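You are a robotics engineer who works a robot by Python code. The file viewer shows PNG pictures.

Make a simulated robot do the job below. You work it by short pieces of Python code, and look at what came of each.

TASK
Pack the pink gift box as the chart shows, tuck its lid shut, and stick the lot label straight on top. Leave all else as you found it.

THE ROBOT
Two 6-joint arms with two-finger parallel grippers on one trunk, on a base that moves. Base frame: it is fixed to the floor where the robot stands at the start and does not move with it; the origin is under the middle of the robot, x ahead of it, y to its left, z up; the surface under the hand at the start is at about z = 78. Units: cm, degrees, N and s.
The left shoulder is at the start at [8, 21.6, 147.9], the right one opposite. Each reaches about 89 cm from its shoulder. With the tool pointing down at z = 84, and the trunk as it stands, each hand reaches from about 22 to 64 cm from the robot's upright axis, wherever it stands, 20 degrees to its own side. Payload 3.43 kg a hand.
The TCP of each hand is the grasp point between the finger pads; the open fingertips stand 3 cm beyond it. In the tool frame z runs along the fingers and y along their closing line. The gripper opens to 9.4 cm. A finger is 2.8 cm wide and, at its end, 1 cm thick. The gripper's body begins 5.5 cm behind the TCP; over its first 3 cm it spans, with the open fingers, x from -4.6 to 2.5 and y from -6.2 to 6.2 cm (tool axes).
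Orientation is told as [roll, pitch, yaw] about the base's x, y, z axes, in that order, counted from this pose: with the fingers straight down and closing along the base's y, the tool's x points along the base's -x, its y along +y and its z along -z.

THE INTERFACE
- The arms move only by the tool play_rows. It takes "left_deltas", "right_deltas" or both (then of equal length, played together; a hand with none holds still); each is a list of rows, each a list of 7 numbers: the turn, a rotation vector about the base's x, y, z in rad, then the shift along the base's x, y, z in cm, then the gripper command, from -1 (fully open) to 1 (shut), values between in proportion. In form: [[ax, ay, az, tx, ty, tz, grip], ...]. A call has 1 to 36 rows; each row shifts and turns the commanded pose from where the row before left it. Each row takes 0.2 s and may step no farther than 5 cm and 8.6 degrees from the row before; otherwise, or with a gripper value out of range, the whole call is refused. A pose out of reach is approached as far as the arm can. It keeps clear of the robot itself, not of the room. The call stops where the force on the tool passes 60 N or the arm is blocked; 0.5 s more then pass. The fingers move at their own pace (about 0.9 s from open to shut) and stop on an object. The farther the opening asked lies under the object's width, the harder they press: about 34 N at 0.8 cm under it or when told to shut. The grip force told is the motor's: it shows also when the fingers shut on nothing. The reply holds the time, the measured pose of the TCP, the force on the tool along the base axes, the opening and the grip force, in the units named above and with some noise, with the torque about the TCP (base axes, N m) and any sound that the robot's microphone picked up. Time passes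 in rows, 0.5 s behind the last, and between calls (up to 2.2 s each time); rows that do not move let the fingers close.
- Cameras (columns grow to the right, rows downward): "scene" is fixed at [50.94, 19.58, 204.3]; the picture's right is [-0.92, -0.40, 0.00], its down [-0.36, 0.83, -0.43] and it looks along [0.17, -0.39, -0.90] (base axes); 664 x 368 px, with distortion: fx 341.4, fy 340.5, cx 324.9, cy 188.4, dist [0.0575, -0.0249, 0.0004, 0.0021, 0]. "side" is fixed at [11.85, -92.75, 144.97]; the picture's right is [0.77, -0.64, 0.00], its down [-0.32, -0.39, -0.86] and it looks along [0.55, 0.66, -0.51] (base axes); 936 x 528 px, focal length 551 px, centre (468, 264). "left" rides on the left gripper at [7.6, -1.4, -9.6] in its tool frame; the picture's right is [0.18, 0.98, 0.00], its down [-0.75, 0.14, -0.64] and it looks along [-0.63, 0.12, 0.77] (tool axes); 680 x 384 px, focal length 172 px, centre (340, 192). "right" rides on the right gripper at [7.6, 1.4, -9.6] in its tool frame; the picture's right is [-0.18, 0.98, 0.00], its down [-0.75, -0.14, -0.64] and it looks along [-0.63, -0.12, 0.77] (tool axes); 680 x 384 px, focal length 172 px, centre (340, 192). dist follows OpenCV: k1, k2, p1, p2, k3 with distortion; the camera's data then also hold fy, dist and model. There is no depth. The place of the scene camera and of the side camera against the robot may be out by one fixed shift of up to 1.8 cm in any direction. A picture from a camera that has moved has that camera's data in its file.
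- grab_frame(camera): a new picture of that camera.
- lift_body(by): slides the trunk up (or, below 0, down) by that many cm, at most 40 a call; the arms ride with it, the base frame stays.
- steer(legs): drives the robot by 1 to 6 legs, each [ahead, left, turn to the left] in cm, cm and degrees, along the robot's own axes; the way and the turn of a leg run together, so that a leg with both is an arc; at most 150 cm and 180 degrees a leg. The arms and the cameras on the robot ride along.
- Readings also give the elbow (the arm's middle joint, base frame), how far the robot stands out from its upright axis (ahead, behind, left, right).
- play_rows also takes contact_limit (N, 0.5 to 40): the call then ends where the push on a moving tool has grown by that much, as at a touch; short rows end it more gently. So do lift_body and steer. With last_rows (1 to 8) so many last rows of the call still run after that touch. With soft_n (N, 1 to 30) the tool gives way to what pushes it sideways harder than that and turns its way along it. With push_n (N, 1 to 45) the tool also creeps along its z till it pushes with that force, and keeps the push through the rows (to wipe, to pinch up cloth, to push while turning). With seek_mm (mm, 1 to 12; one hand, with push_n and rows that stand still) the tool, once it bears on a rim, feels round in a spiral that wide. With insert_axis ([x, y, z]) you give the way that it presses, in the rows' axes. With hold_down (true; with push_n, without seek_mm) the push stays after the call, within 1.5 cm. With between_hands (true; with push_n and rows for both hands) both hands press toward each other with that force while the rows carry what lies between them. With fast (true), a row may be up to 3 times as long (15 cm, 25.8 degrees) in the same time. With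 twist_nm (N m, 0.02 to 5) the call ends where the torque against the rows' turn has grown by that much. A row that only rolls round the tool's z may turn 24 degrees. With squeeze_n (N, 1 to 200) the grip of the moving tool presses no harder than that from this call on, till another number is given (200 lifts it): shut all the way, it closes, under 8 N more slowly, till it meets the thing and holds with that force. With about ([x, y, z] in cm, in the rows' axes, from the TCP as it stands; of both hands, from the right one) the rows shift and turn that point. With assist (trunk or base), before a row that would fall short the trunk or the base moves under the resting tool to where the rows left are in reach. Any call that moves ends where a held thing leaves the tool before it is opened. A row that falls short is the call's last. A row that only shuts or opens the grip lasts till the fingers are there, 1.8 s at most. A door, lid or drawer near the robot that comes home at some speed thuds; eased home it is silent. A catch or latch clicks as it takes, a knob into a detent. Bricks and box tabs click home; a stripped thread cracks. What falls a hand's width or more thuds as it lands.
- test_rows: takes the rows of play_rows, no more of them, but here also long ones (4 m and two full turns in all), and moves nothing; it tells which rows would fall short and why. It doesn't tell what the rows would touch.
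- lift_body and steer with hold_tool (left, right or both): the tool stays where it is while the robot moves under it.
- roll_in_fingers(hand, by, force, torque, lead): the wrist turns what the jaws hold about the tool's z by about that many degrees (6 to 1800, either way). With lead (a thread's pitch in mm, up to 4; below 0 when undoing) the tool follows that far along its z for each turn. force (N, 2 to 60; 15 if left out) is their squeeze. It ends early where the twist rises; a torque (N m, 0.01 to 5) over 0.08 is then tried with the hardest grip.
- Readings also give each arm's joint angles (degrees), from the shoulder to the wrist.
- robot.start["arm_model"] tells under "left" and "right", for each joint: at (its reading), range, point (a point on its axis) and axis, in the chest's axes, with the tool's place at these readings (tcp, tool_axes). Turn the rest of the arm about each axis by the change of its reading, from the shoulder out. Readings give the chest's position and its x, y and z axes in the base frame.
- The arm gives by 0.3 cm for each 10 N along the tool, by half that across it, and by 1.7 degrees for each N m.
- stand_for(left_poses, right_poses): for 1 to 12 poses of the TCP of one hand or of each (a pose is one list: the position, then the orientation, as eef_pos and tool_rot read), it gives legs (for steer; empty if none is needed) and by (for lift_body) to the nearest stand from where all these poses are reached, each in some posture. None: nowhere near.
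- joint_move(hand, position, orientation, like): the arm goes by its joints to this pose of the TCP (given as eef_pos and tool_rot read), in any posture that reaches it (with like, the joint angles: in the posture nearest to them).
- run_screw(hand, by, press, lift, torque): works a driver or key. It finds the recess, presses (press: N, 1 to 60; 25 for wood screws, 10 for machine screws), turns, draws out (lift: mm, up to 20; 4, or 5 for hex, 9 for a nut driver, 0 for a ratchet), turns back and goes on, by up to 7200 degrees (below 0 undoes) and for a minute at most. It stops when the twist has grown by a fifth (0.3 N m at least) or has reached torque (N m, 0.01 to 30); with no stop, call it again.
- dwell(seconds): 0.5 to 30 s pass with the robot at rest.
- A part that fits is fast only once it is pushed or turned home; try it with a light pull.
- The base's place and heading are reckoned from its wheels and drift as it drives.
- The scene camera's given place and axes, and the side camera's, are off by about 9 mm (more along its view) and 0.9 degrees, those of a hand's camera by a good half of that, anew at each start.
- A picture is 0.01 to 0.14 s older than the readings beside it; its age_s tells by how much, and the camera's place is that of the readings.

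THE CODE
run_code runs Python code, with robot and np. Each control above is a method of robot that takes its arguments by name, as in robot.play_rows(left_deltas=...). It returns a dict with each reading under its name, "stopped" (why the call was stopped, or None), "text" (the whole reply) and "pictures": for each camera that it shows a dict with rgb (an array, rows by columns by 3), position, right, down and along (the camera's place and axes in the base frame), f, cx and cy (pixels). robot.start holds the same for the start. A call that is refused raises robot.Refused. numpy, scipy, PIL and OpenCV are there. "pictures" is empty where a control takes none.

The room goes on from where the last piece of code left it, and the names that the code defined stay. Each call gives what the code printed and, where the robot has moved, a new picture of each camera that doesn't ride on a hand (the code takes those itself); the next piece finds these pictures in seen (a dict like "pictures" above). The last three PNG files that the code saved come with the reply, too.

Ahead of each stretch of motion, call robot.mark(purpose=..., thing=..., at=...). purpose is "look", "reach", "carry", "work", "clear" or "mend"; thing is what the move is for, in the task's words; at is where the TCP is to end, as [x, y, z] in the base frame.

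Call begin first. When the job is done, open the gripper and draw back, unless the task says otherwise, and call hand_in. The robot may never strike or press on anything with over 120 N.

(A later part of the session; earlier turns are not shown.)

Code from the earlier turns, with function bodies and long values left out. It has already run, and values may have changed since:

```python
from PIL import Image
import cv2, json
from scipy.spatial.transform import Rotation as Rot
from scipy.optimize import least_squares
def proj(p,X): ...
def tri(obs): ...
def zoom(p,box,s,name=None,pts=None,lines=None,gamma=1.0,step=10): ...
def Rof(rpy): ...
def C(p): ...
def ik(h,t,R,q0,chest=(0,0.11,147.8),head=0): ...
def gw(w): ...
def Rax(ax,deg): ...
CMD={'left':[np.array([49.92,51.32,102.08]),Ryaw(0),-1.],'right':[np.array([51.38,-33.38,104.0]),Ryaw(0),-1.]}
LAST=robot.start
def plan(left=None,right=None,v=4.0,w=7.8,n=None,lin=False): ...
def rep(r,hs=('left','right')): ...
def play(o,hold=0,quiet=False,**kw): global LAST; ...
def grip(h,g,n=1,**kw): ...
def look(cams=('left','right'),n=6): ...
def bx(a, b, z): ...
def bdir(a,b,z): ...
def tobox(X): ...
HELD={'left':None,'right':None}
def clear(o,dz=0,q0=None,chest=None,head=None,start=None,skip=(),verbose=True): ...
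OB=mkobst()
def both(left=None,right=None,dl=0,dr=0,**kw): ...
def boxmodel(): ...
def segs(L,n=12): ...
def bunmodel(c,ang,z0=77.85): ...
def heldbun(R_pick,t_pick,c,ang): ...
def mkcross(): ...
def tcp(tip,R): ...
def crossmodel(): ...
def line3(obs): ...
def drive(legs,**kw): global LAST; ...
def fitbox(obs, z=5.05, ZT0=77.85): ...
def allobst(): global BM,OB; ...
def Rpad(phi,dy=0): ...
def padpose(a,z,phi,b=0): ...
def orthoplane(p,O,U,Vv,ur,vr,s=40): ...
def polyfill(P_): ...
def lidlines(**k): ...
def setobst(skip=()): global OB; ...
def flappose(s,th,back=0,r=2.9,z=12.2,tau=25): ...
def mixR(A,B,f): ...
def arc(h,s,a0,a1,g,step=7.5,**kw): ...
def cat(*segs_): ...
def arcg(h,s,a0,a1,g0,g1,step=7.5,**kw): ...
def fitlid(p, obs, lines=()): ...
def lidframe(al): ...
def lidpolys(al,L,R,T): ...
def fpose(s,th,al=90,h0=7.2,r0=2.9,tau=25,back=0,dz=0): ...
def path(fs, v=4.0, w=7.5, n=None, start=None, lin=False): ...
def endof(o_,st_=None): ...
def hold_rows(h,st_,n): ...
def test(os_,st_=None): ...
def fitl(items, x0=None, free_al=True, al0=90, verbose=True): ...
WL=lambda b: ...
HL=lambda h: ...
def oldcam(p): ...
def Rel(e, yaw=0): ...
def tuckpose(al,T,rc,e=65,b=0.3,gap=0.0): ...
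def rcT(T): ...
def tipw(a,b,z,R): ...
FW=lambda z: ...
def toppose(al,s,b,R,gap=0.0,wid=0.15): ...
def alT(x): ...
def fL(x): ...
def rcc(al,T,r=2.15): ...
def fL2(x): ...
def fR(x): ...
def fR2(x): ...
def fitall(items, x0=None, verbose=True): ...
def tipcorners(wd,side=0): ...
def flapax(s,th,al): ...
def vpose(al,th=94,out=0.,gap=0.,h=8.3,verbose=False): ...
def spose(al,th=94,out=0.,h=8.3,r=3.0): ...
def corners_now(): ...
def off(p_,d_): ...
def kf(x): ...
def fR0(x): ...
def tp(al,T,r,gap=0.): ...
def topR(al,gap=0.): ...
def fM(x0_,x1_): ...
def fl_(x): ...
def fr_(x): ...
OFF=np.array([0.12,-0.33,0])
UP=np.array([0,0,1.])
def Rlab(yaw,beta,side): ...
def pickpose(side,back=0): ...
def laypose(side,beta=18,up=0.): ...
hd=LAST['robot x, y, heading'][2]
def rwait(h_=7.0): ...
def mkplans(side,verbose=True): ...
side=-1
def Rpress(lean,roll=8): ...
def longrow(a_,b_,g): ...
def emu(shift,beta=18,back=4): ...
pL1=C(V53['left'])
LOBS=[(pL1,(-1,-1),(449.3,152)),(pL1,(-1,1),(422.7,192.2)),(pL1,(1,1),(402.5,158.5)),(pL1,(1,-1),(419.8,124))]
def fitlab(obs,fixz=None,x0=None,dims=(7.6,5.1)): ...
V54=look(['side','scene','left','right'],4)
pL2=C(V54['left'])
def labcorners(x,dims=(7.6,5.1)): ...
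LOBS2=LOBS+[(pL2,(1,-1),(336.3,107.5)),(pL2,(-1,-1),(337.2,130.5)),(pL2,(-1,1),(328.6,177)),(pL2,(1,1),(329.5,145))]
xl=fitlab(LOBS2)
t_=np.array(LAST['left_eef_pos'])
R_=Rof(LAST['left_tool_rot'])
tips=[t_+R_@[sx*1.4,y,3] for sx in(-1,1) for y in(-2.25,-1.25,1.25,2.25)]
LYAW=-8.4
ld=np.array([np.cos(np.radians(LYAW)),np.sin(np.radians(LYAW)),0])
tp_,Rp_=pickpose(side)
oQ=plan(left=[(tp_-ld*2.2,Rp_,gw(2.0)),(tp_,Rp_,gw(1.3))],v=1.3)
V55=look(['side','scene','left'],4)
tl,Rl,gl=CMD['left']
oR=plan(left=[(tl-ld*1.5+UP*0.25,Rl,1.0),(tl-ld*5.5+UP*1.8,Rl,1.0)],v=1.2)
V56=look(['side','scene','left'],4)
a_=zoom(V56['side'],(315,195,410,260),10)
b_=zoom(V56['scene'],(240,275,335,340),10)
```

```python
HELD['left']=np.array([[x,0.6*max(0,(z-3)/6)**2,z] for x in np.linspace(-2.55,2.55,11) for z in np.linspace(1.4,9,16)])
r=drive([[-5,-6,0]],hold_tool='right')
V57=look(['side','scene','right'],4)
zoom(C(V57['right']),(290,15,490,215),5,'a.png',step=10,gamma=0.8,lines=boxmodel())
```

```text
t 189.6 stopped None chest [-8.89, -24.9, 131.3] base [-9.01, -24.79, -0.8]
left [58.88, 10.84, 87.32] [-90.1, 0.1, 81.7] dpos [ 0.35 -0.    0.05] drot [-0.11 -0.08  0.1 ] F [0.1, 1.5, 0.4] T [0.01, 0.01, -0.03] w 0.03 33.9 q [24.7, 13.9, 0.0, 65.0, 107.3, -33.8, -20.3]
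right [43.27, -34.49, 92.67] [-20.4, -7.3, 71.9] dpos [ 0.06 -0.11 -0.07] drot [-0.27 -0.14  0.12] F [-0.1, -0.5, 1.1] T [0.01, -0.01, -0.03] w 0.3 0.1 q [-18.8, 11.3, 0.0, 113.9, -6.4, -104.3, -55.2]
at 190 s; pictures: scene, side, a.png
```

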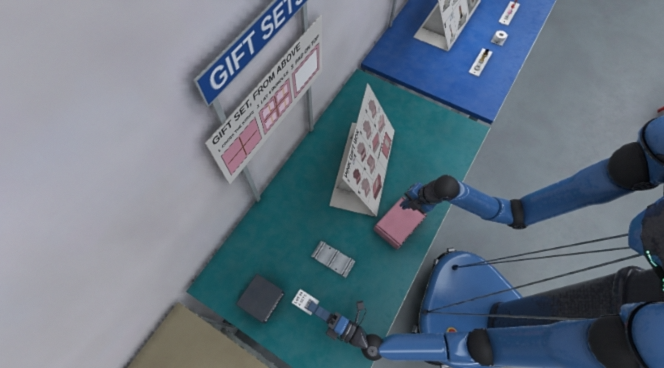

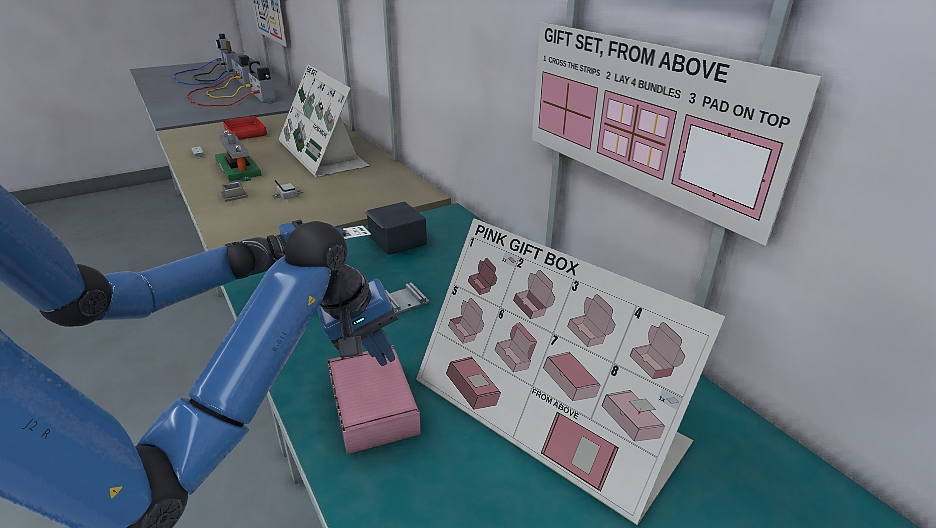

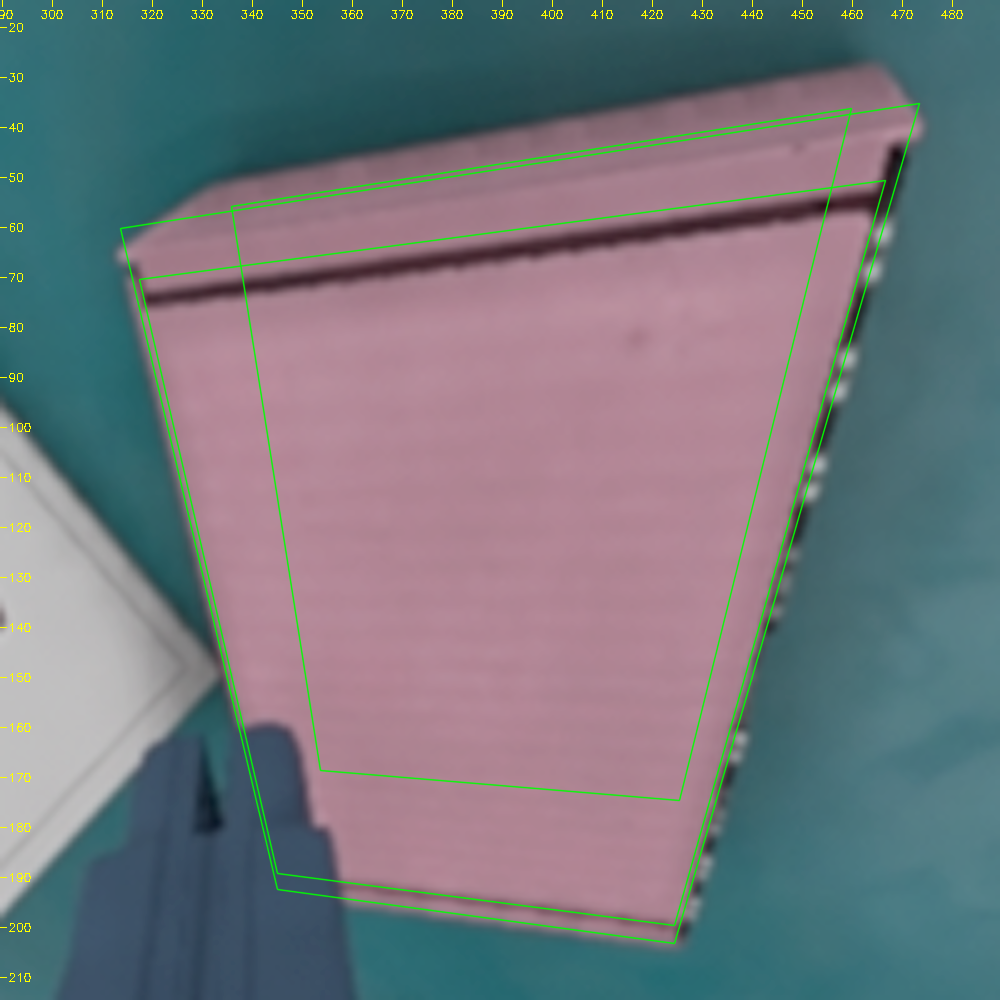

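```python
pR=C(V57['right'])
TOP=lambda b:((5.6,b,5.05),(-3,b,5.05))
iR=[(pR,'b',(5.68,-8.5,5.05),(313,65.5)),(pR,'b',(-5.68,-8.5,5.05),(474.5,41)),(pR,'b',(-5.68,8.5,5.05),(426,204.5)),(pR,'b',TOP(8.5),(360,195.8)),(pR,'b',(5.68,-8.5,0),(332,51)),(pR,'b',(-5.68,-8.5,0),(466,26.5)),(pR,'b',((5.68,-8,5.05),(5.68,8,5.05)),(337,158))]
x=fitall(iR); BOXC=np.array([x[0],x[1],77.85]); BOXY=x[2]
Hm=cv2.getPerspectiveTransform(np.float32([(413,725),(597,832),(541,965),(362,848)]),np.float32([(8.5,5.68),(-8.5,5.68),(-8.5,-5.68),(8.5,-5.68)]))
lc=cv2.perspectiveTransform(np.float32([[(484,797),(541,830),(507,915),(453,881)]]),Hm)[0]; print('chart label corners (b,a)',lc.round(2).tolist(),lc.mean(0))
setobst(); OB['disp']=OB['disp']+OFF+[0.5,0.3,0.2]
BETA=14
tl_,Rl_=laypose(side,BETA,2.4)
oS=plan(left=[(np.array([53,3.5,90.]),Rlab(-6,16,side),1),(np.array([42,-14,91.]),Rlab(-14,24,side),1),(tl_+bdir(-0.6,4,1.0),Rlab(-20,17,side),1),(tl_,Rl_,1)],v=4.0,w=5)
clear(oS); test([oS])
```

```text
[ 42.78 -31.29 -20.49   0.    87.    87.    91.  ] [ 2.2 -0.6 -1.6 -1.  -0.2  0.2 -0.   3.  -0.5 -1.7  0.3  0.7]
chart label corners (b,a) [[0.6399999856948853, 3.4800000190734863], [-4.53000020980835, 3.549999952316284], [-4.650000095367432, -3.7799999713897705], [0.3400000035762787, -3.819999933242798]] [-2.05 -0.14]
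18 rows {'left/-dq': (-19.6, 3), 'left/fing/walls': (3.0, 17), 'left/held/walls': (2.7, 17), 'left/fing/lidpanel': (2.8, 17), 'left/held/lidpanel': (1.9, 17), 'left/fing/lidL': (4.9, 13), 'left/held/lidL': (4.1, 13), 'left/fing/lidR': (4.9, 17), 'left/held/lidR': (4.0, 17), 'left/fing/lidT': (4.0, 17), 'right/-dq': (-0.2, 0), 'Lfing/Rfing': (3.5, 17), 'Lbody/Rbody': (4.9, 14), 'Lheld/Rfing': (3.3, 15)} {'left': [-46.0, -11.0, 103.0, -58.0, -31.0, 151.0]}
merge 1 every row is in reach
at 190 s; pictures: scene, side
```

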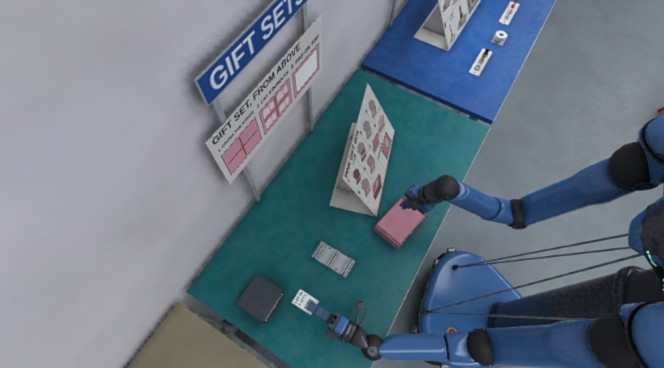

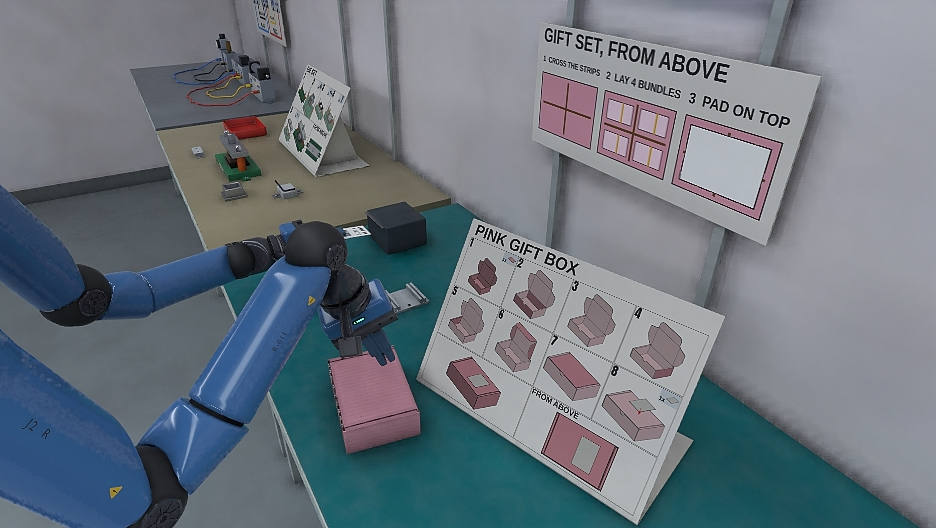

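```python
robot.mark(purpose="carry",thing="lot label",at=[float(x) for x in tl_])
r=play(oS,hold=1); rep(LAST,['right'])
V58=look(['side','scene','left','right'],6)
tgt=[bx(-3.8,-2.03-2.55,5.1),bx(-3.8,-2.03+2.55,5.1),bx(3.8,-2.03+2.55,5.1),bx(3.8,-2.03-2.55,5.1)]; tgl=[(tgt[i],tgt[(i+1)%4]) for i in range(4)]
zoom(C(V58['right']),(300,15,490,215),6,'a.png',step=10,gamma=0.9,lines=tgl)
zoom(C(V58['left']),(300,50,430,250),5,'b.png',step=10,gamma=0.9,lines=tgl)
zoom(V58['side'],(310,330,440,465),7,'c.png')
```

```text
t 193.7 stopped None chest [-8.85, -25.07, 131.38] base [-9.01, -24.8, -0.8]
left [37.82, -31.4, 87.51] [-75.7, 0.1, 69.6] dpos [ 0.37  0.06 -0.02] drot [0.01 0.32 0.09] F [-0.6, 1.2, -0.3] T [-0.01, 0.02, 0.03] w 0.03 33.8 q [-46.1, -10.7, 0.0, 103.1, -57.0, -31.0, 149.8]
["left joints allow a turn about the tool's z of: [320.0, -20.0]"]
t 193.7 stopped None chest [-8.85, -25.07, 131.38] base [-9.01, -24.8, -0.8]
right [43.13, -34.5, 92.55] [-20.3, -7.4, 71.7] dpos [-0.08 -0.12 -0.19] drot [-0.15 -0.08 -0.07] F [0.7, 0.5, -0.2] T [-0.05, 0.01, -0.01] w 0.3 0.0 q [-18.8, 11.3, 0.0, 113.9, -6.4, -104.3, -55.2]
["left joints allow a turn about the tool's z of: [320.0, -20.0]"]
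at 194 s; pictures: scene, side, a.png, b.png, c.png
```

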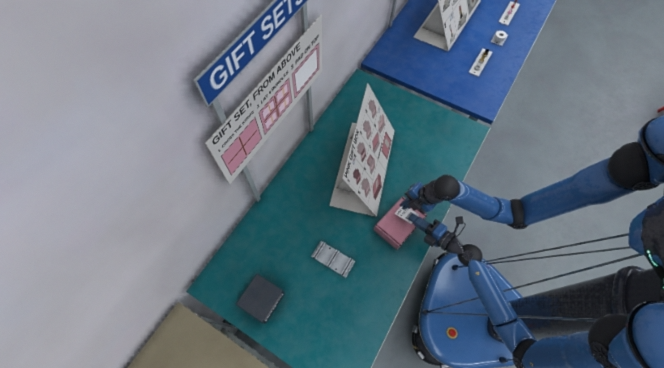

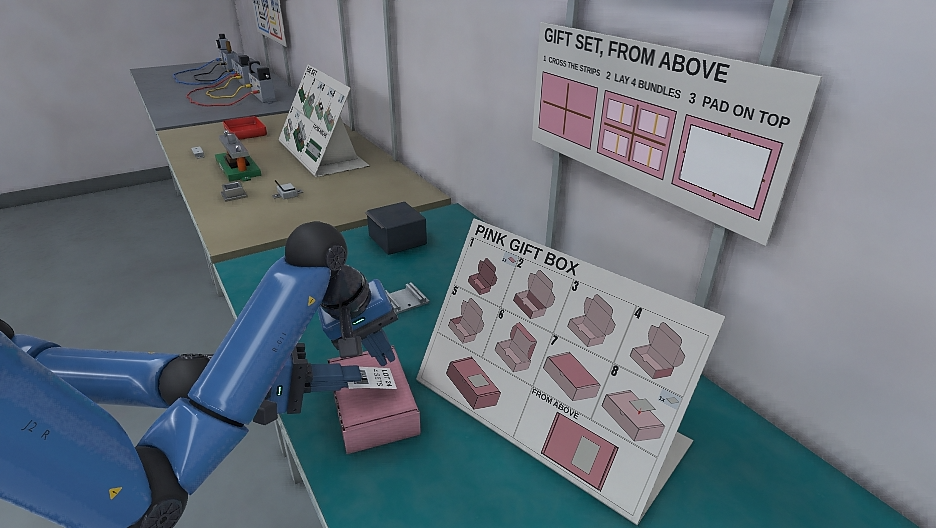

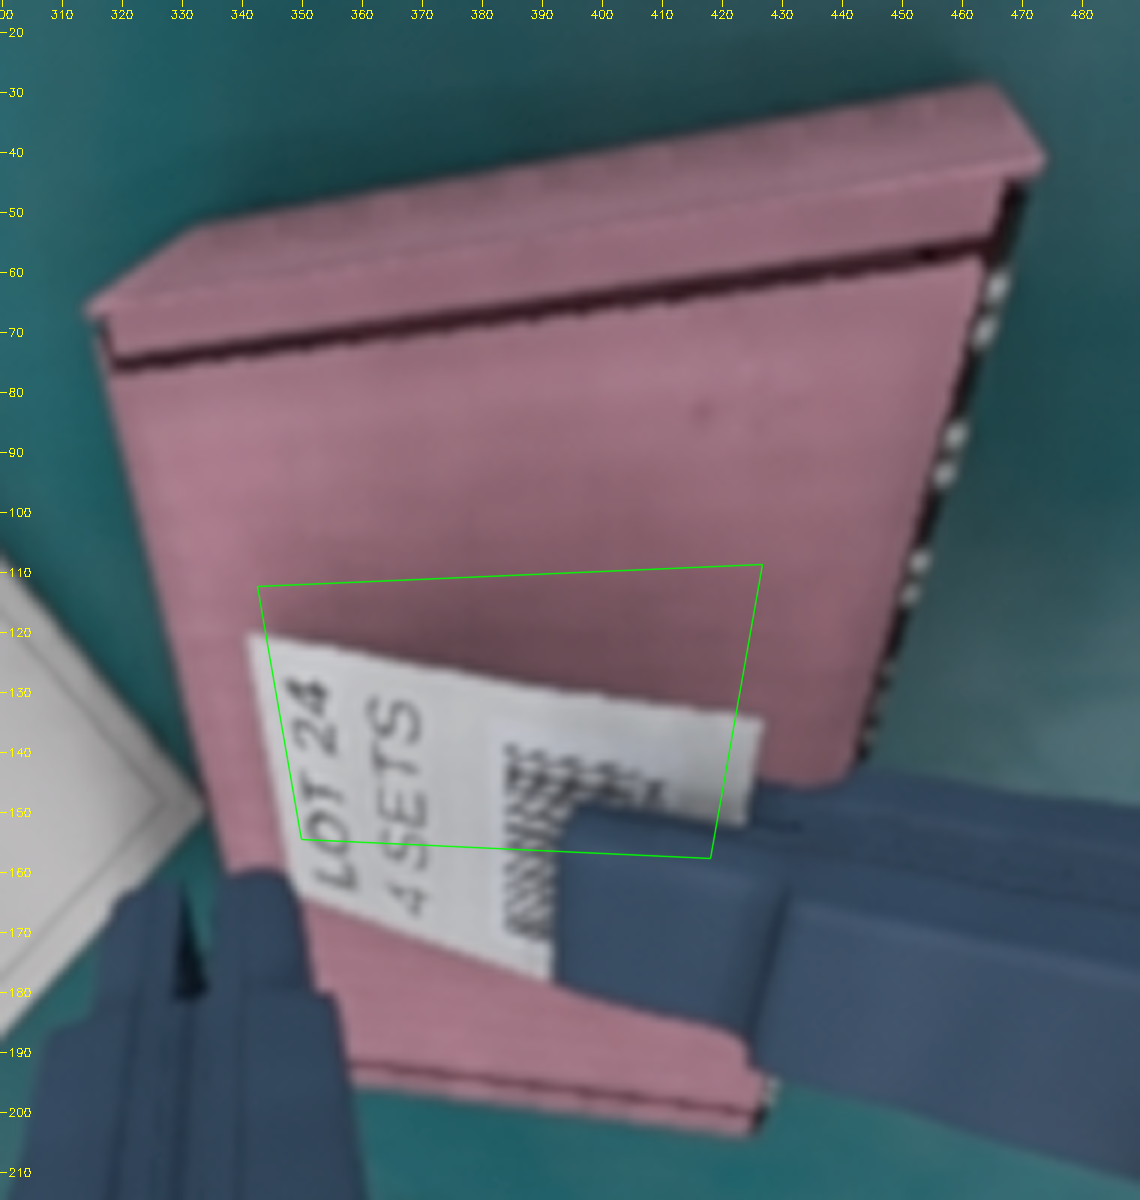

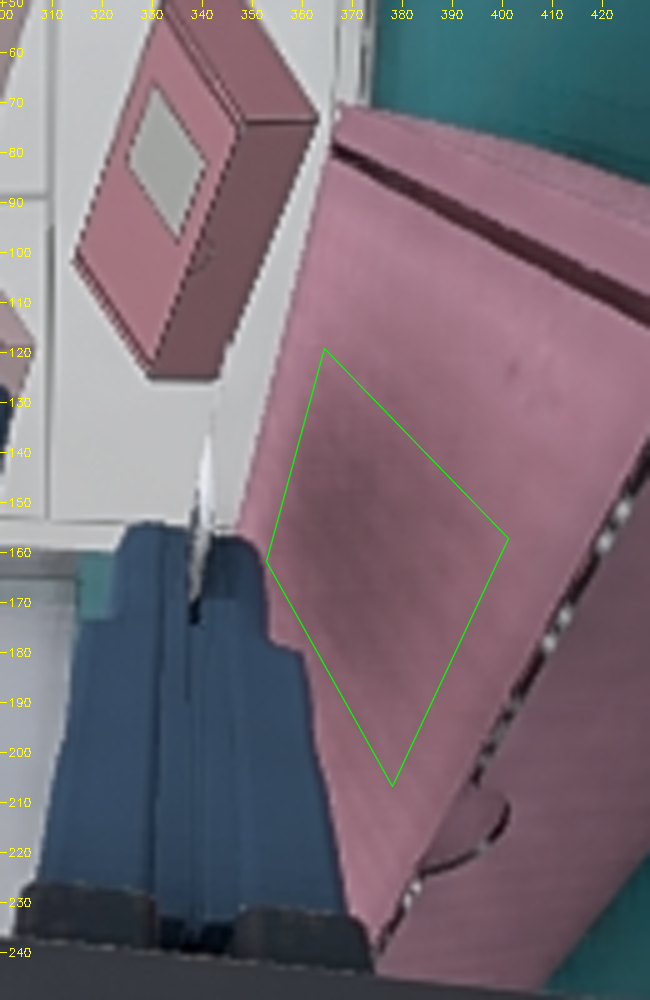

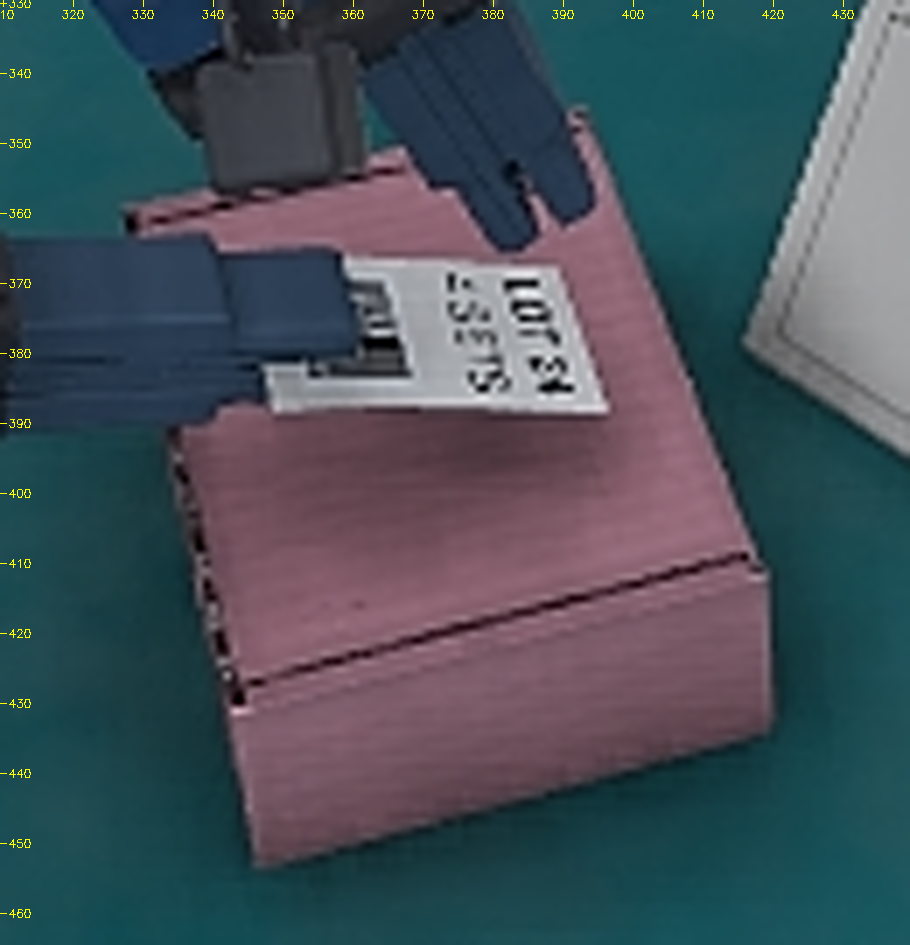

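```python
pR,pL,pS,pC=C(V58['right']),C(V58['left']),oldcam(V58['side']),oldcam(V58['scene'])
zoom(pC,(368,188,438,256),14,'a.png',step=10)
zoom(pL,(320,50,520,290),4,'b.png',step=20,gamma=0.9)
zoom(pR,(332,112,436,186),11,'c.png',step=10)
```

```text
at 194 s; pictures: a.png, b.png, c.png
```

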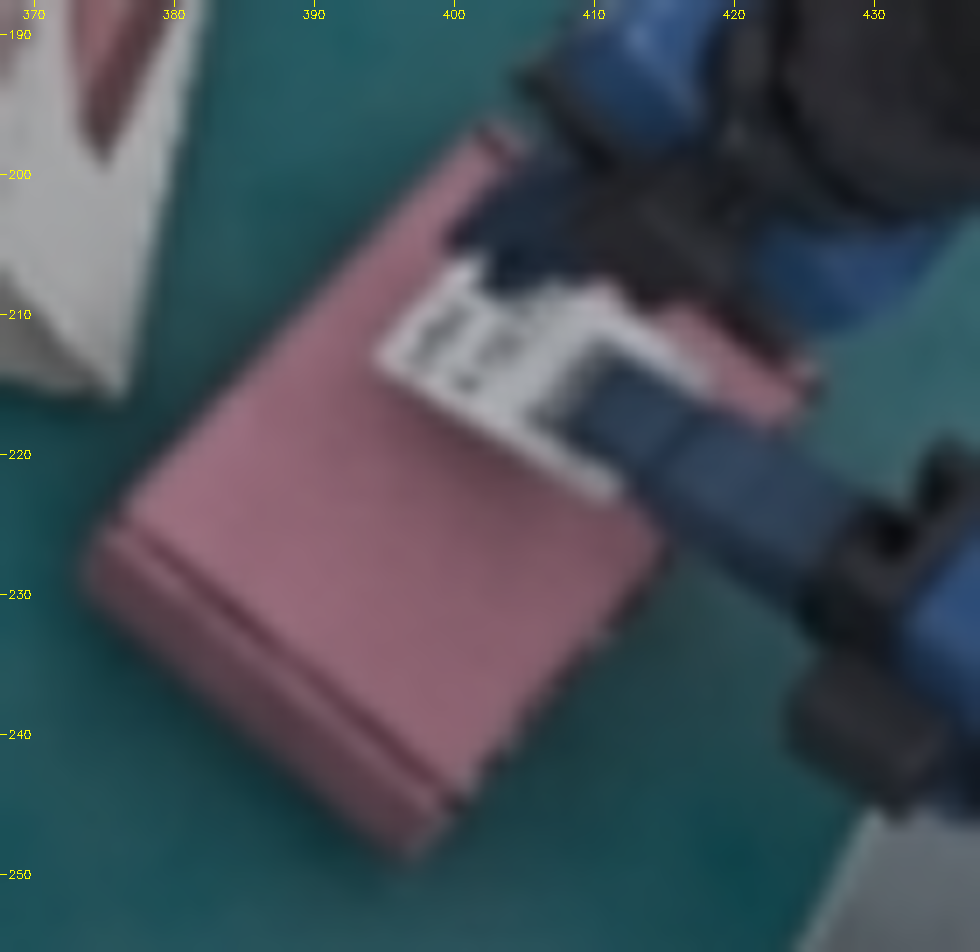

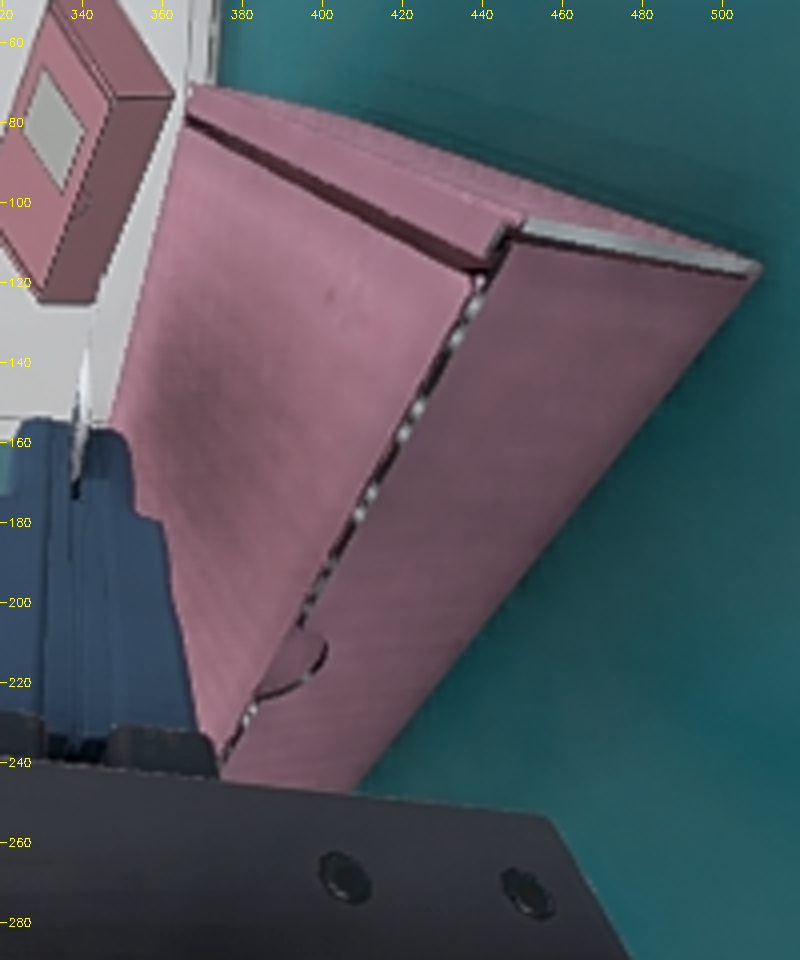

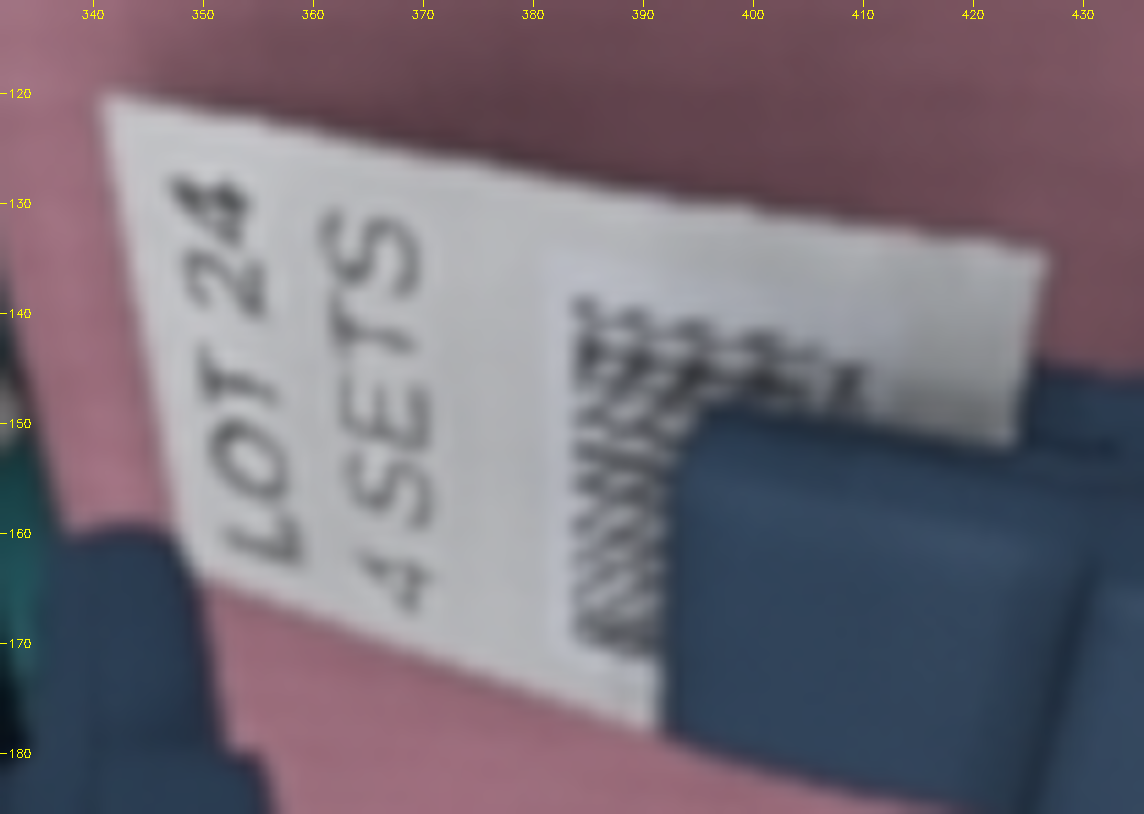

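```python
def adjcam(p,e,piv):
    q_=dict(p); Rm=Rot.from_rotvec(np.radians(e[3:6])).as_matrix(); q_['position']=p['position']+e[:3]
    for k in('right','down','along'): q_[k]=Rm@p[k]
    return q_
def labpt(y,s,t):
    # y: a,b,z of the near edge's middle, yaw, pitch, droop, roll ; s along 0..7.6 ; t across
    ss=np.linspace(0,s,25); th=np.radians(y[4]+y[5]*np.clip((ss-1.6)/6,0,1)*(2-np.clip((ss-1.6)/6,0,1)))
    da=np.trapz(np.cos(th),ss) if hasattr(np,'trapz') else np.trapezoid(np.cos(th),ss); dz=-(np.trapz(np.sin(th),ss) if hasattr(np,'trapz') else np.trapezoid(np.sin(th),ss))
    c,sn=np.cos(np.radians(y[3])),np.sin(np.radians(y[3]))
    return bx(y[0]+da*c-t*sn,y[1]+da*sn+t*c,y[2]+dz+t*np.sin(np.radians(y[6])))
def bundle(cams,obs,y0,ysig=None,verbose=True):
    names=list(cams); sig={'right':[.25]*3+[.7]*3,'left':[.25]*3+[.7]*3,'side':[.5]*3+[.3]*3,'scene':[.5]*3+[.3]*3}
    y0=np.array(y0,float); ysig=np.array(ysig if ysig is not None else [9,9,9,20,1.5,20,0.7])
    def f(x):
        y=x[:7]; dims=x[7:11]; cs={n_:adjcam(cams[n_],x[11+6*i:17+6*i],None) for i,n_ in enumerate(names)}
        r_=[(x[11+6*i:17+6*i]/sig[n_])*0.4 for i,n_ in enumerate(names)]+[0.4*(y-y0)/ysig,0.4*(dims-[5.68,8.5,7.6,5.1])/0.06]
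        P_=lambda k,A_:bx(A_[0]*dims[0],A_[1]*dims[1],A_[2]*5.05) if k=='b' else labpt(y,A_[0]*dims[2],A_[1]*dims[3]/2)
        for n_,k,A_,uv in obs:
            if np.ndim(A_)==1: r_.append(proj(cs[n_],P_(k,A_))-uv)
            else:
                u0,u1=proj(cs[n_],P_(k,A_[0])),proj(cs[n_],P_(k,A_[1])); d=(u1-u0)/np.linalg.norm(u1-u0); e=np.array(uv)-u0; r_.append([d[0]*e[1]-d[1]*e[0]])
        return np.concatenate(r_)
    s=least_squares(f,np.r_[y0,5.68,8.5,7.6,5.1,np.zeros(6*len(names))])
    cov=np.linalg.inv(s.jac.T@s.jac)*0.16
    if verbose:
        print('label',s.x[:7],'+-',np.sqrt(np.diag(cov))[:7],'dims',s.x[7:11]); print({n_:s.x[11+6*i:17+6*i].round(2).tolist() for i,n_ in enumerate(names)}); print(s.fun[11+6*len(names):].round(1))
        print('far middle',tobox(labpt(s.x[:7],s.x[9],0)))
    return s.x
BOXOBS=[('right','b',(1,-1,1),(313.3,66.3)),('right','b',(-1,-1,1),(474.3,41)),('right','b',(-1,1,1),(425.7,204.3)),('right','b',(1,-1,0),(332.3,52)),('right','b',(-1,-1,0),(465.5,27.7)),('right','b',((1,-1,1),(1,1,1)),(337,158)),('right','b',((1,1,1),(-1,1,1)),(360,195.8)),
 ('side','b',(-1,-1,0),(345.8,453.7)),('side','b',(1,-1,0),(420.3,434)),('side','b',(-1,-1,1),(342.3,431.3)),('side','b',(1,-1,1),(419.5,411)),('side','b',(-1,1,1),(327,359)),('side','b',(1,1,1),(393,344.3)),
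 ('scene','b',(1,1,1),(374.6,226)),('scene','b',(-1,1,1),(399.3,246.3)),('scene','b',(1,-1,1),(403,195.8)),('scene','b',(-1,-1,1),(426.5,214.3)),('scene','b',(-1,1,0),(397,249.6)),
 ('left','b',(1,-1,1),(367,70)),('left','b',(-1,-1,1),(450,104.5)),('left','b',(-1,-1,0),(511,116)),('left','b',((-1,-1,1),(-1,1,1)),(377,240)),('left','b',((-1,-1,0),(-1,1,0)),(409,246)),('left','b',((1,-1,1),(1,1,1)),(347.5,156))]
LABOBS=[('right','l',(1,-1),(340.6,119.9)),('right','l',(0,-1),(427,134.3)),('right','l',(1,1),(348.4,163.6)),('right','l',((0.3,1),(0.5,1)),(391,178.3)),('right','l',((0,-1),(0,1)),(423.8,151)),('right','l',((0.35,-1),(0.55,-1)),(385,128.6)),
 ('side','l',(1,-1),(396.7,388.7)),('side','l',(0,-1),(348.5,388.5)),('side','l',(1,1),(389.2,367.7)),('side','l',((0.3,1),(0.5,1)),(359,365.8)),
 ('scene','l',(1,1),(393.8,213.2)),('scene','l',(0,1),(411,224)),('scene','l',(0,-1),(418.8,214.7)),('left','l',(0,-1),(338,171))]
xb=bundle({'right':pR,'side':pS,'scene':pC,'left':pL},BOXOBS+LABOBS,[-3.6,-2,9.3,0,14.3,6,0])
t_=np.array(LAST['left_eef_pos']); R_=Rof(LAST['left_tool_rot']); print('by readings: near edge',tobox(t_+R_[:,2]*1.4),'hand yaw',np.degrees(np.arctan2(R_[1,2],R_[0,2]))-BOXY)
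```

```text
label [-3.92 -1.42  9.26 -3.21 16.44  1.02  0.01] +- [0.03 0.04 0.04 0.35 1.04 1.78 0.53] dims [5.87 8.6  7.74 5.1 ]
{'right': [0.07, 0.32, 0.58, -0.83, 0.33, -0.16], 'side': [-0.91, -0.19, 1.1, -0.14, -0.02, -0.31], 'scene': [0.16, 0.56, 0.4, 0.04, -0.13, -0.44], 'left': [-0.28, -0.18, -0.27, 1.01, 0.07, -0.1]}
[ 0.8 -1.7 -1.8 -2.1  0.5  0.3  1.5 -0.5 -1.7 -0.1 -0.3 -0.   0.8  0.7  0.   0.3  0.6  0.3 -0.5  0.8  0.2  0.1  0.3  0.2 -0.  -0.8  0.2 -0.1 -0.1
 -0.8  1.2 -0.  -0.1  0.3 -3.3  0.1 -2.3  2.7  2.8  0.7 -0.4  1.9 -2.2  1.6  0.5  0.7  3.5 -0.9 -0.5 -0.   0.4  0.6 -0.9 -0.5 -1.6 -1.5  1.  -0.5
 -0.1 -0.4 -0.2 -1.1  0.6  0.3  0.9  2.6 -4.8]
far middle [ 3.46 -1.84  7.  ]
by readings: near edge [-3.25 -1.84  9.31] hand yaw 0.06473223862186472
at 194 s; pictures: none, as the robot has not moved
```

```python
def bundle(cams,obs,y0,ysig=None,verbose=True,dsig=(.2,.2,.06,.04,.1)):
    names=list(cams); sig={'right':[.15]*3+[.6]*3,'left':[.15]*3+[.6]*3,'side':[.5]*3+[.3]*3,'scene':[.5]*3+[.3]*3}
    y0=np.array(y0,float); ysig=np.array(ysig if ysig is not None else [9,9,9,20,1.0,20,0.5]); D0=np.array([5.68,8.5,7.6,5.1,5.05]); K=15
    def f(x):
        y=x[:7]; dims=x[7:12]; cs={n_:adjcam(cams[n_],x[K+6*i:K+6+6*i],None) for i,n_ in enumerate(names)}
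        Rg=Rax([0,0,1],x[14]+1e-9); G_=lambda X:Rg@(X-BOXC)+BOXC+[x[12],x[13],0]
        r_=[(x[K+6*i:K+6+6*i]/sig[n_])*0.4 for i,n_ in enumerate(names)]+[0.4*(y-y0)/ysig,0.4*(dims-D0)/dsig]
        P_=lambda k,A_:G_(bx(A_[0]*dims[0],A_[1]*dims[1],A_[2]*dims[4]) if k=='b' else labpt(y,A_[0]*dims[2],A_[1]*dims[3]/2))
        for n_,k,A_,uv in obs:
            if np.ndim(A_)==1: r_.append(proj(cs[n_],P_(k,A_))-uv)
            else:
                u0,u1=proj(cs[n_],P_(k,A_[0])),proj(cs[n_],P_(k,A_[1])); d=(u1-u0)/np.linalg.norm(u1-u0); e=np.array(uv)-u0; r_.append([d[0]*e[1]-d[1]*e[0]])
        return np.concatenate(r_)
    s=least_squares(f,np.r_[y0,D0,0,0,0,np.zeros(6*len(names))])
    cov=np.linalg.inv(s.jac.T@s.jac)*0.16
    if verbose:
        print('label',s.x[:7],'+-',np.sqrt(np.diag(cov))[:7],'dims',s.x[7:12],'box shift',s.x[12:15]); print({n_:s.x[K+6*i:K+6+6*i].round(2).tolist() for i,n_ in enumerate(names)}); print(s.fun[12+6*len(names):].round(1))
        print('far middle',tobox(labpt(s.x[:7],s.x[9],0)))
    return s.x
CAMS={'right':pR,'side':pS,'scene':pC,'left':pL}
xb=bundle(CAMS,BOXOBS+LABOBS[:-1],[-3.6,-2,9.3,0,14.3,6,0])
for n_ in('right','side','left'):
    print(n_); bundle({n_:CAMS[n_]},[o_ for o_ in BOXOBS+LABOBS[:-1] if o_[0]==n_],[-3.6,-2,9.3,0,14.3,6,0],ysig=[9,9,0.1,20,1,20,.5])
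```

```text
label [-3.84 -1.99  9.19 -0.33 13.93  7.56  0.26] +- [0.04 0.06 0.09 0.38 0.83 1.47 0.41] dims [5.81 8.49 7.61 5.1  4.88] box shift [ 0.13 -0.06  0.38]
{'right': [0.28, -0.07, -0.15, 0.31, -0.05, 0.34], 'side': [-0.05, 0.26, -0.3, 0.02, -0.14, 0.05], 'scene': [0.08, 0.21, 0.28, 0.1, -0.08, -0.17], 'left': [-0.28, 0.03, -0.02, 0.28, 0.22, 0.05]}
[ 0.  -0.1 -0.3  0.1  0.7  0.2  0.4 -0.3 -0.1 -0.  -0.5  0.1  0.3  0.1 -0.  -0.4  0.2 -0.  -0.5  0.4 -0.2 -0.1  0.3  0.  -0.  -0.4 -0.1  0.1 -0.5
 -0.2  0.5  0.4 -0.2  0.2  0.1  0.5  0.2  0.5  0.3 -0.6 -0.5  0.  -0.5 -0.1  0.   0.   0.1  0.2 -0.1  0.1 -0.2 -0.1 -0.1 -0.1 -0.2 -0.1  0.2 -0.2
 -0.3  0.   0.2 -0.3 -0.   0.5 -0.2]
far middle [ 3.39 -2.03  6.85]
right
label [-3.83 -2.08  9.32 -0.41 14.05  7.19  0.15] +- [0.05 0.1  0.09 0.46 0.86 1.61 0.44] dims [5.85 8.57 7.6  5.11 4.91] box shift [-0.1   0.11 -0.03]
{'right': [-0.0, -0.0, -0.01, 0.48, 0.15, 0.0]}
[ 0.1 -0.1 -0.1  0.2  0.6  0.1  0.3 -0.3 -0.2 -0.  -0.5 -0.  -0.1  0.1  0.1  0.1  0.1 -0.1 -0.1 -0.1 -0.1]
far middle [ 3.4  -2.13  6.99]
side
label [-3.81 -1.99  9.31 -0.04 14.05  8.45  0.12] +- [0.06 0.15 0.1  0.77 0.95 2.08 0.46] dims [5.83 8.44 7.61 5.11 4.99] box shift [ 0.15 -0.48  0.35]
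{'side': [0.0, 0.0, -0.08, -0.08, -0.07, 0.0]}
[ 0.3  0.4  0.  -0.2  0.1 -0.2 -0.4  0.1 -0.3 -0.1  0.4 -0.  -0.1  0.   0.  -0.2  0.  -0.  -0.2]
far middle [ 3.39 -2.    6.9 ]
left
label [-3.6 -2.   9.3  0.  14.3  6.   0. ] +- [ 9.   9.   0.1 20.   1.  20.   0.5] dims [5.89 8.5  7.6  5.1  4.91] box shift [ 0.59 -0.15  0.32]
{'left': [0.0, 0.0, 0.06, 0.25, 0.06, 0.0]}
[ 0.2  0.5  0.   0.5  0.3 -0.6 -0.6  0.  -0.4]
far middle [ 3.64 -2.    7.02]
at 194 s; pictures: none, as the robot has not moved
```

```python
BOXC=BOXC+[0.05,0.0,0]; BOXY=BOXY+0.3; HZ=4.85; setobst()
tl,Rl,gl=CMD['left']; far=tl+Rl[:,2]*9.0
Rz=Rax([0,0,1],0.3); tl2=far+Rz@(tl-far)+bdir(0.39,0,-2.25); Rl2=Rz@Rl
RPs=Rpress(4,0); DR=np.array([0.08,0.1,0.12])
def dab(a,z,b=-2.03):  # front edge of the shut fingertips at (a,b,z)
    return bx(a,b,z)-RPs@[0,1.1,3.0]+DR,RPs
print(RPs.round(2), RPs[:,1]@bdir(1,0,0))
l_=plan(left=[(tl2+bdir(0,0,0.9),Rl2,1.0),(tl2,Rl2,1.0)],n=8)['left']
r_=plan(right=[(*dab(3.0,6.6),gw(0.2))],n=8)['right']
oT={'left':l_,'right':r_}; qT=clear(oT); sT=endof(oT)
for a in(3,0,-3.2): print(a,ik('right',*dab(a,4.8),qT['right'],np.array(LAST['chest position']),hd)[0].round(0))
test([oT])
```

```text
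[[-0.35 -0.94  0.07]
 [-0.94  0.34 -0.02]
 [ 0.   -0.07 -1.  ]] -0.997564050259825
8 rows {'left/-dq': (-1.7, 0), 'left/fing/walls': (0.9, 7), 'left/held/walls': (1.6, 4), 'left/fing/lidpanel': (0.7, 7), 'left/held/lidpanel': (0.1, 7), 'left/fing/lidR': (4.0, 7), 'left/held/lidR': (3.1, 7), 'left/fing/lidT': (2.2, 7), 'left/held/lidT': (3.7, 7), 'left/body/table': (4.1, 7), 'left/held/table': (4.6, 7), 'right/-dq': (-3.8, 5), 'right/fing/walls': (1.9, 7), 'right/fing/lidpanel': (1.9, 7), 'right/fing/lidR': (4.8, 7), 'Lfing/Rfing': (3.5, 2), 'Lheld/Rfing': (1.5, 7)} {'left': [-46.0, -10.0, 98.0, -64.0, -29.0, 158.0], 'right': [-16.0, 22.0, 91.0, -2.0, -110.0, -55.0]}
3 [ -16.   21.   89.   -2. -107.  -55.]
0 [ -19.   17.   95.   -3. -109.  -53.]
-3.2 [ -21.   13.  100.   -3. -110.  -50.]
merge 1 every row is in reach
at 194 s; pictures: scene, side
```

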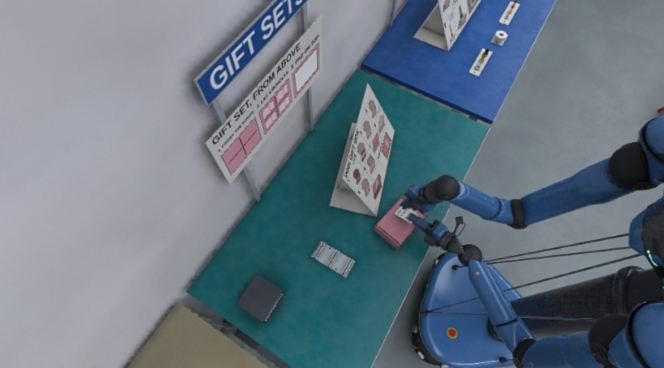

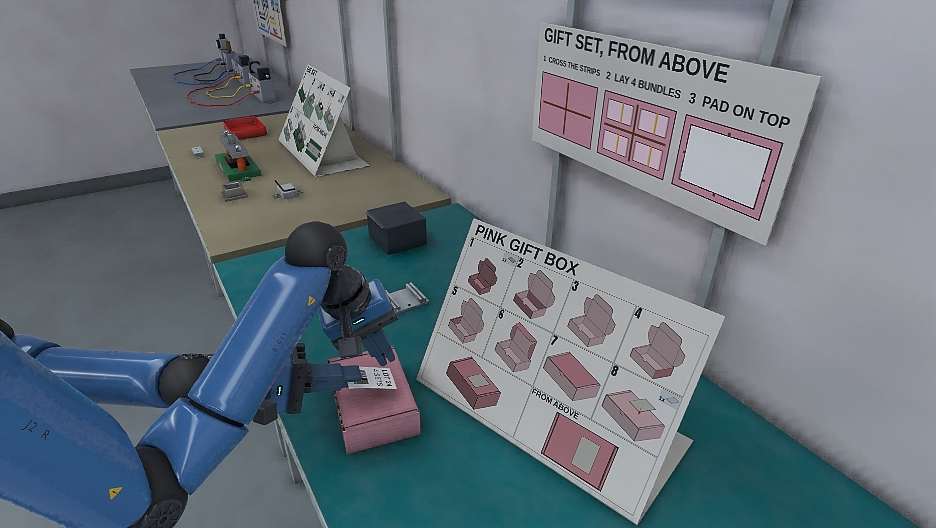

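```python
robot.mark(purpose="carry",thing="lot label",at=[float(x) for x in tl2])
r=play(oT,hold=1)
V59=look(['side','scene','left','right'],6)
tgt=[bx(-3.8,-2.03-2.55,4.9),bx(-3.8,-2.03+2.55,4.9),bx(3.8,-2.03+2.55,4.9),bx(3.8,-2.03-2.55,4.9)]; tgl=[(tgt[i],tgt[(i+1)%4]) for i in range(4)]
zoom(C(V59['right']),(290,0,500,220),5,'a.png',step=10,gamma=0.9,lines=tgl)
zoom(C(V59['left']),(300,50,480,230),6,'b.png',step=10,gamma=0.9,lines=tgl)
zoom(V59['side'],(310,330,440,465),7,'c.png')
```

```text
t 195.6 stopped None chest [-8.85, -25.06, 131.38] base [-9.01, -24.8, -0.8]
left [38.07, -31.49, 85.33] [-76.2, 0.4, 70.0] dpos [0.27 0.15 0.05] drot [-0.44 -0.05  0.19] F [1.3, -1.4, 0.2] T [0.01, 0.0, -0.03] w 0.03 34.0 q [-45.9, -9.6, 0.0, 97.8, -64.0, -29.0, 158.1]
right [45.87, -34.59, 87.63] [-4.1, 0.2, 69.8] dpos [ 0.01 -0.15 -0.01] drot [-0.22 -0.02 -0.01] F [-0.9, -0.3, 0.0] T [-0.02, 0.0, 0.03] w 0.3 0.0 q [-16.2, 21.6, 0.0, 91.6, -2.6, -109.9, -55.4]
["left joints allow a turn about the tool's z of: [330.0, -10.0]", "right joints allow a turn about the tool's z of: [220.0, -110.0]"]
at 196 s; pictures: scene, side, a.png, b.png, c.png
```

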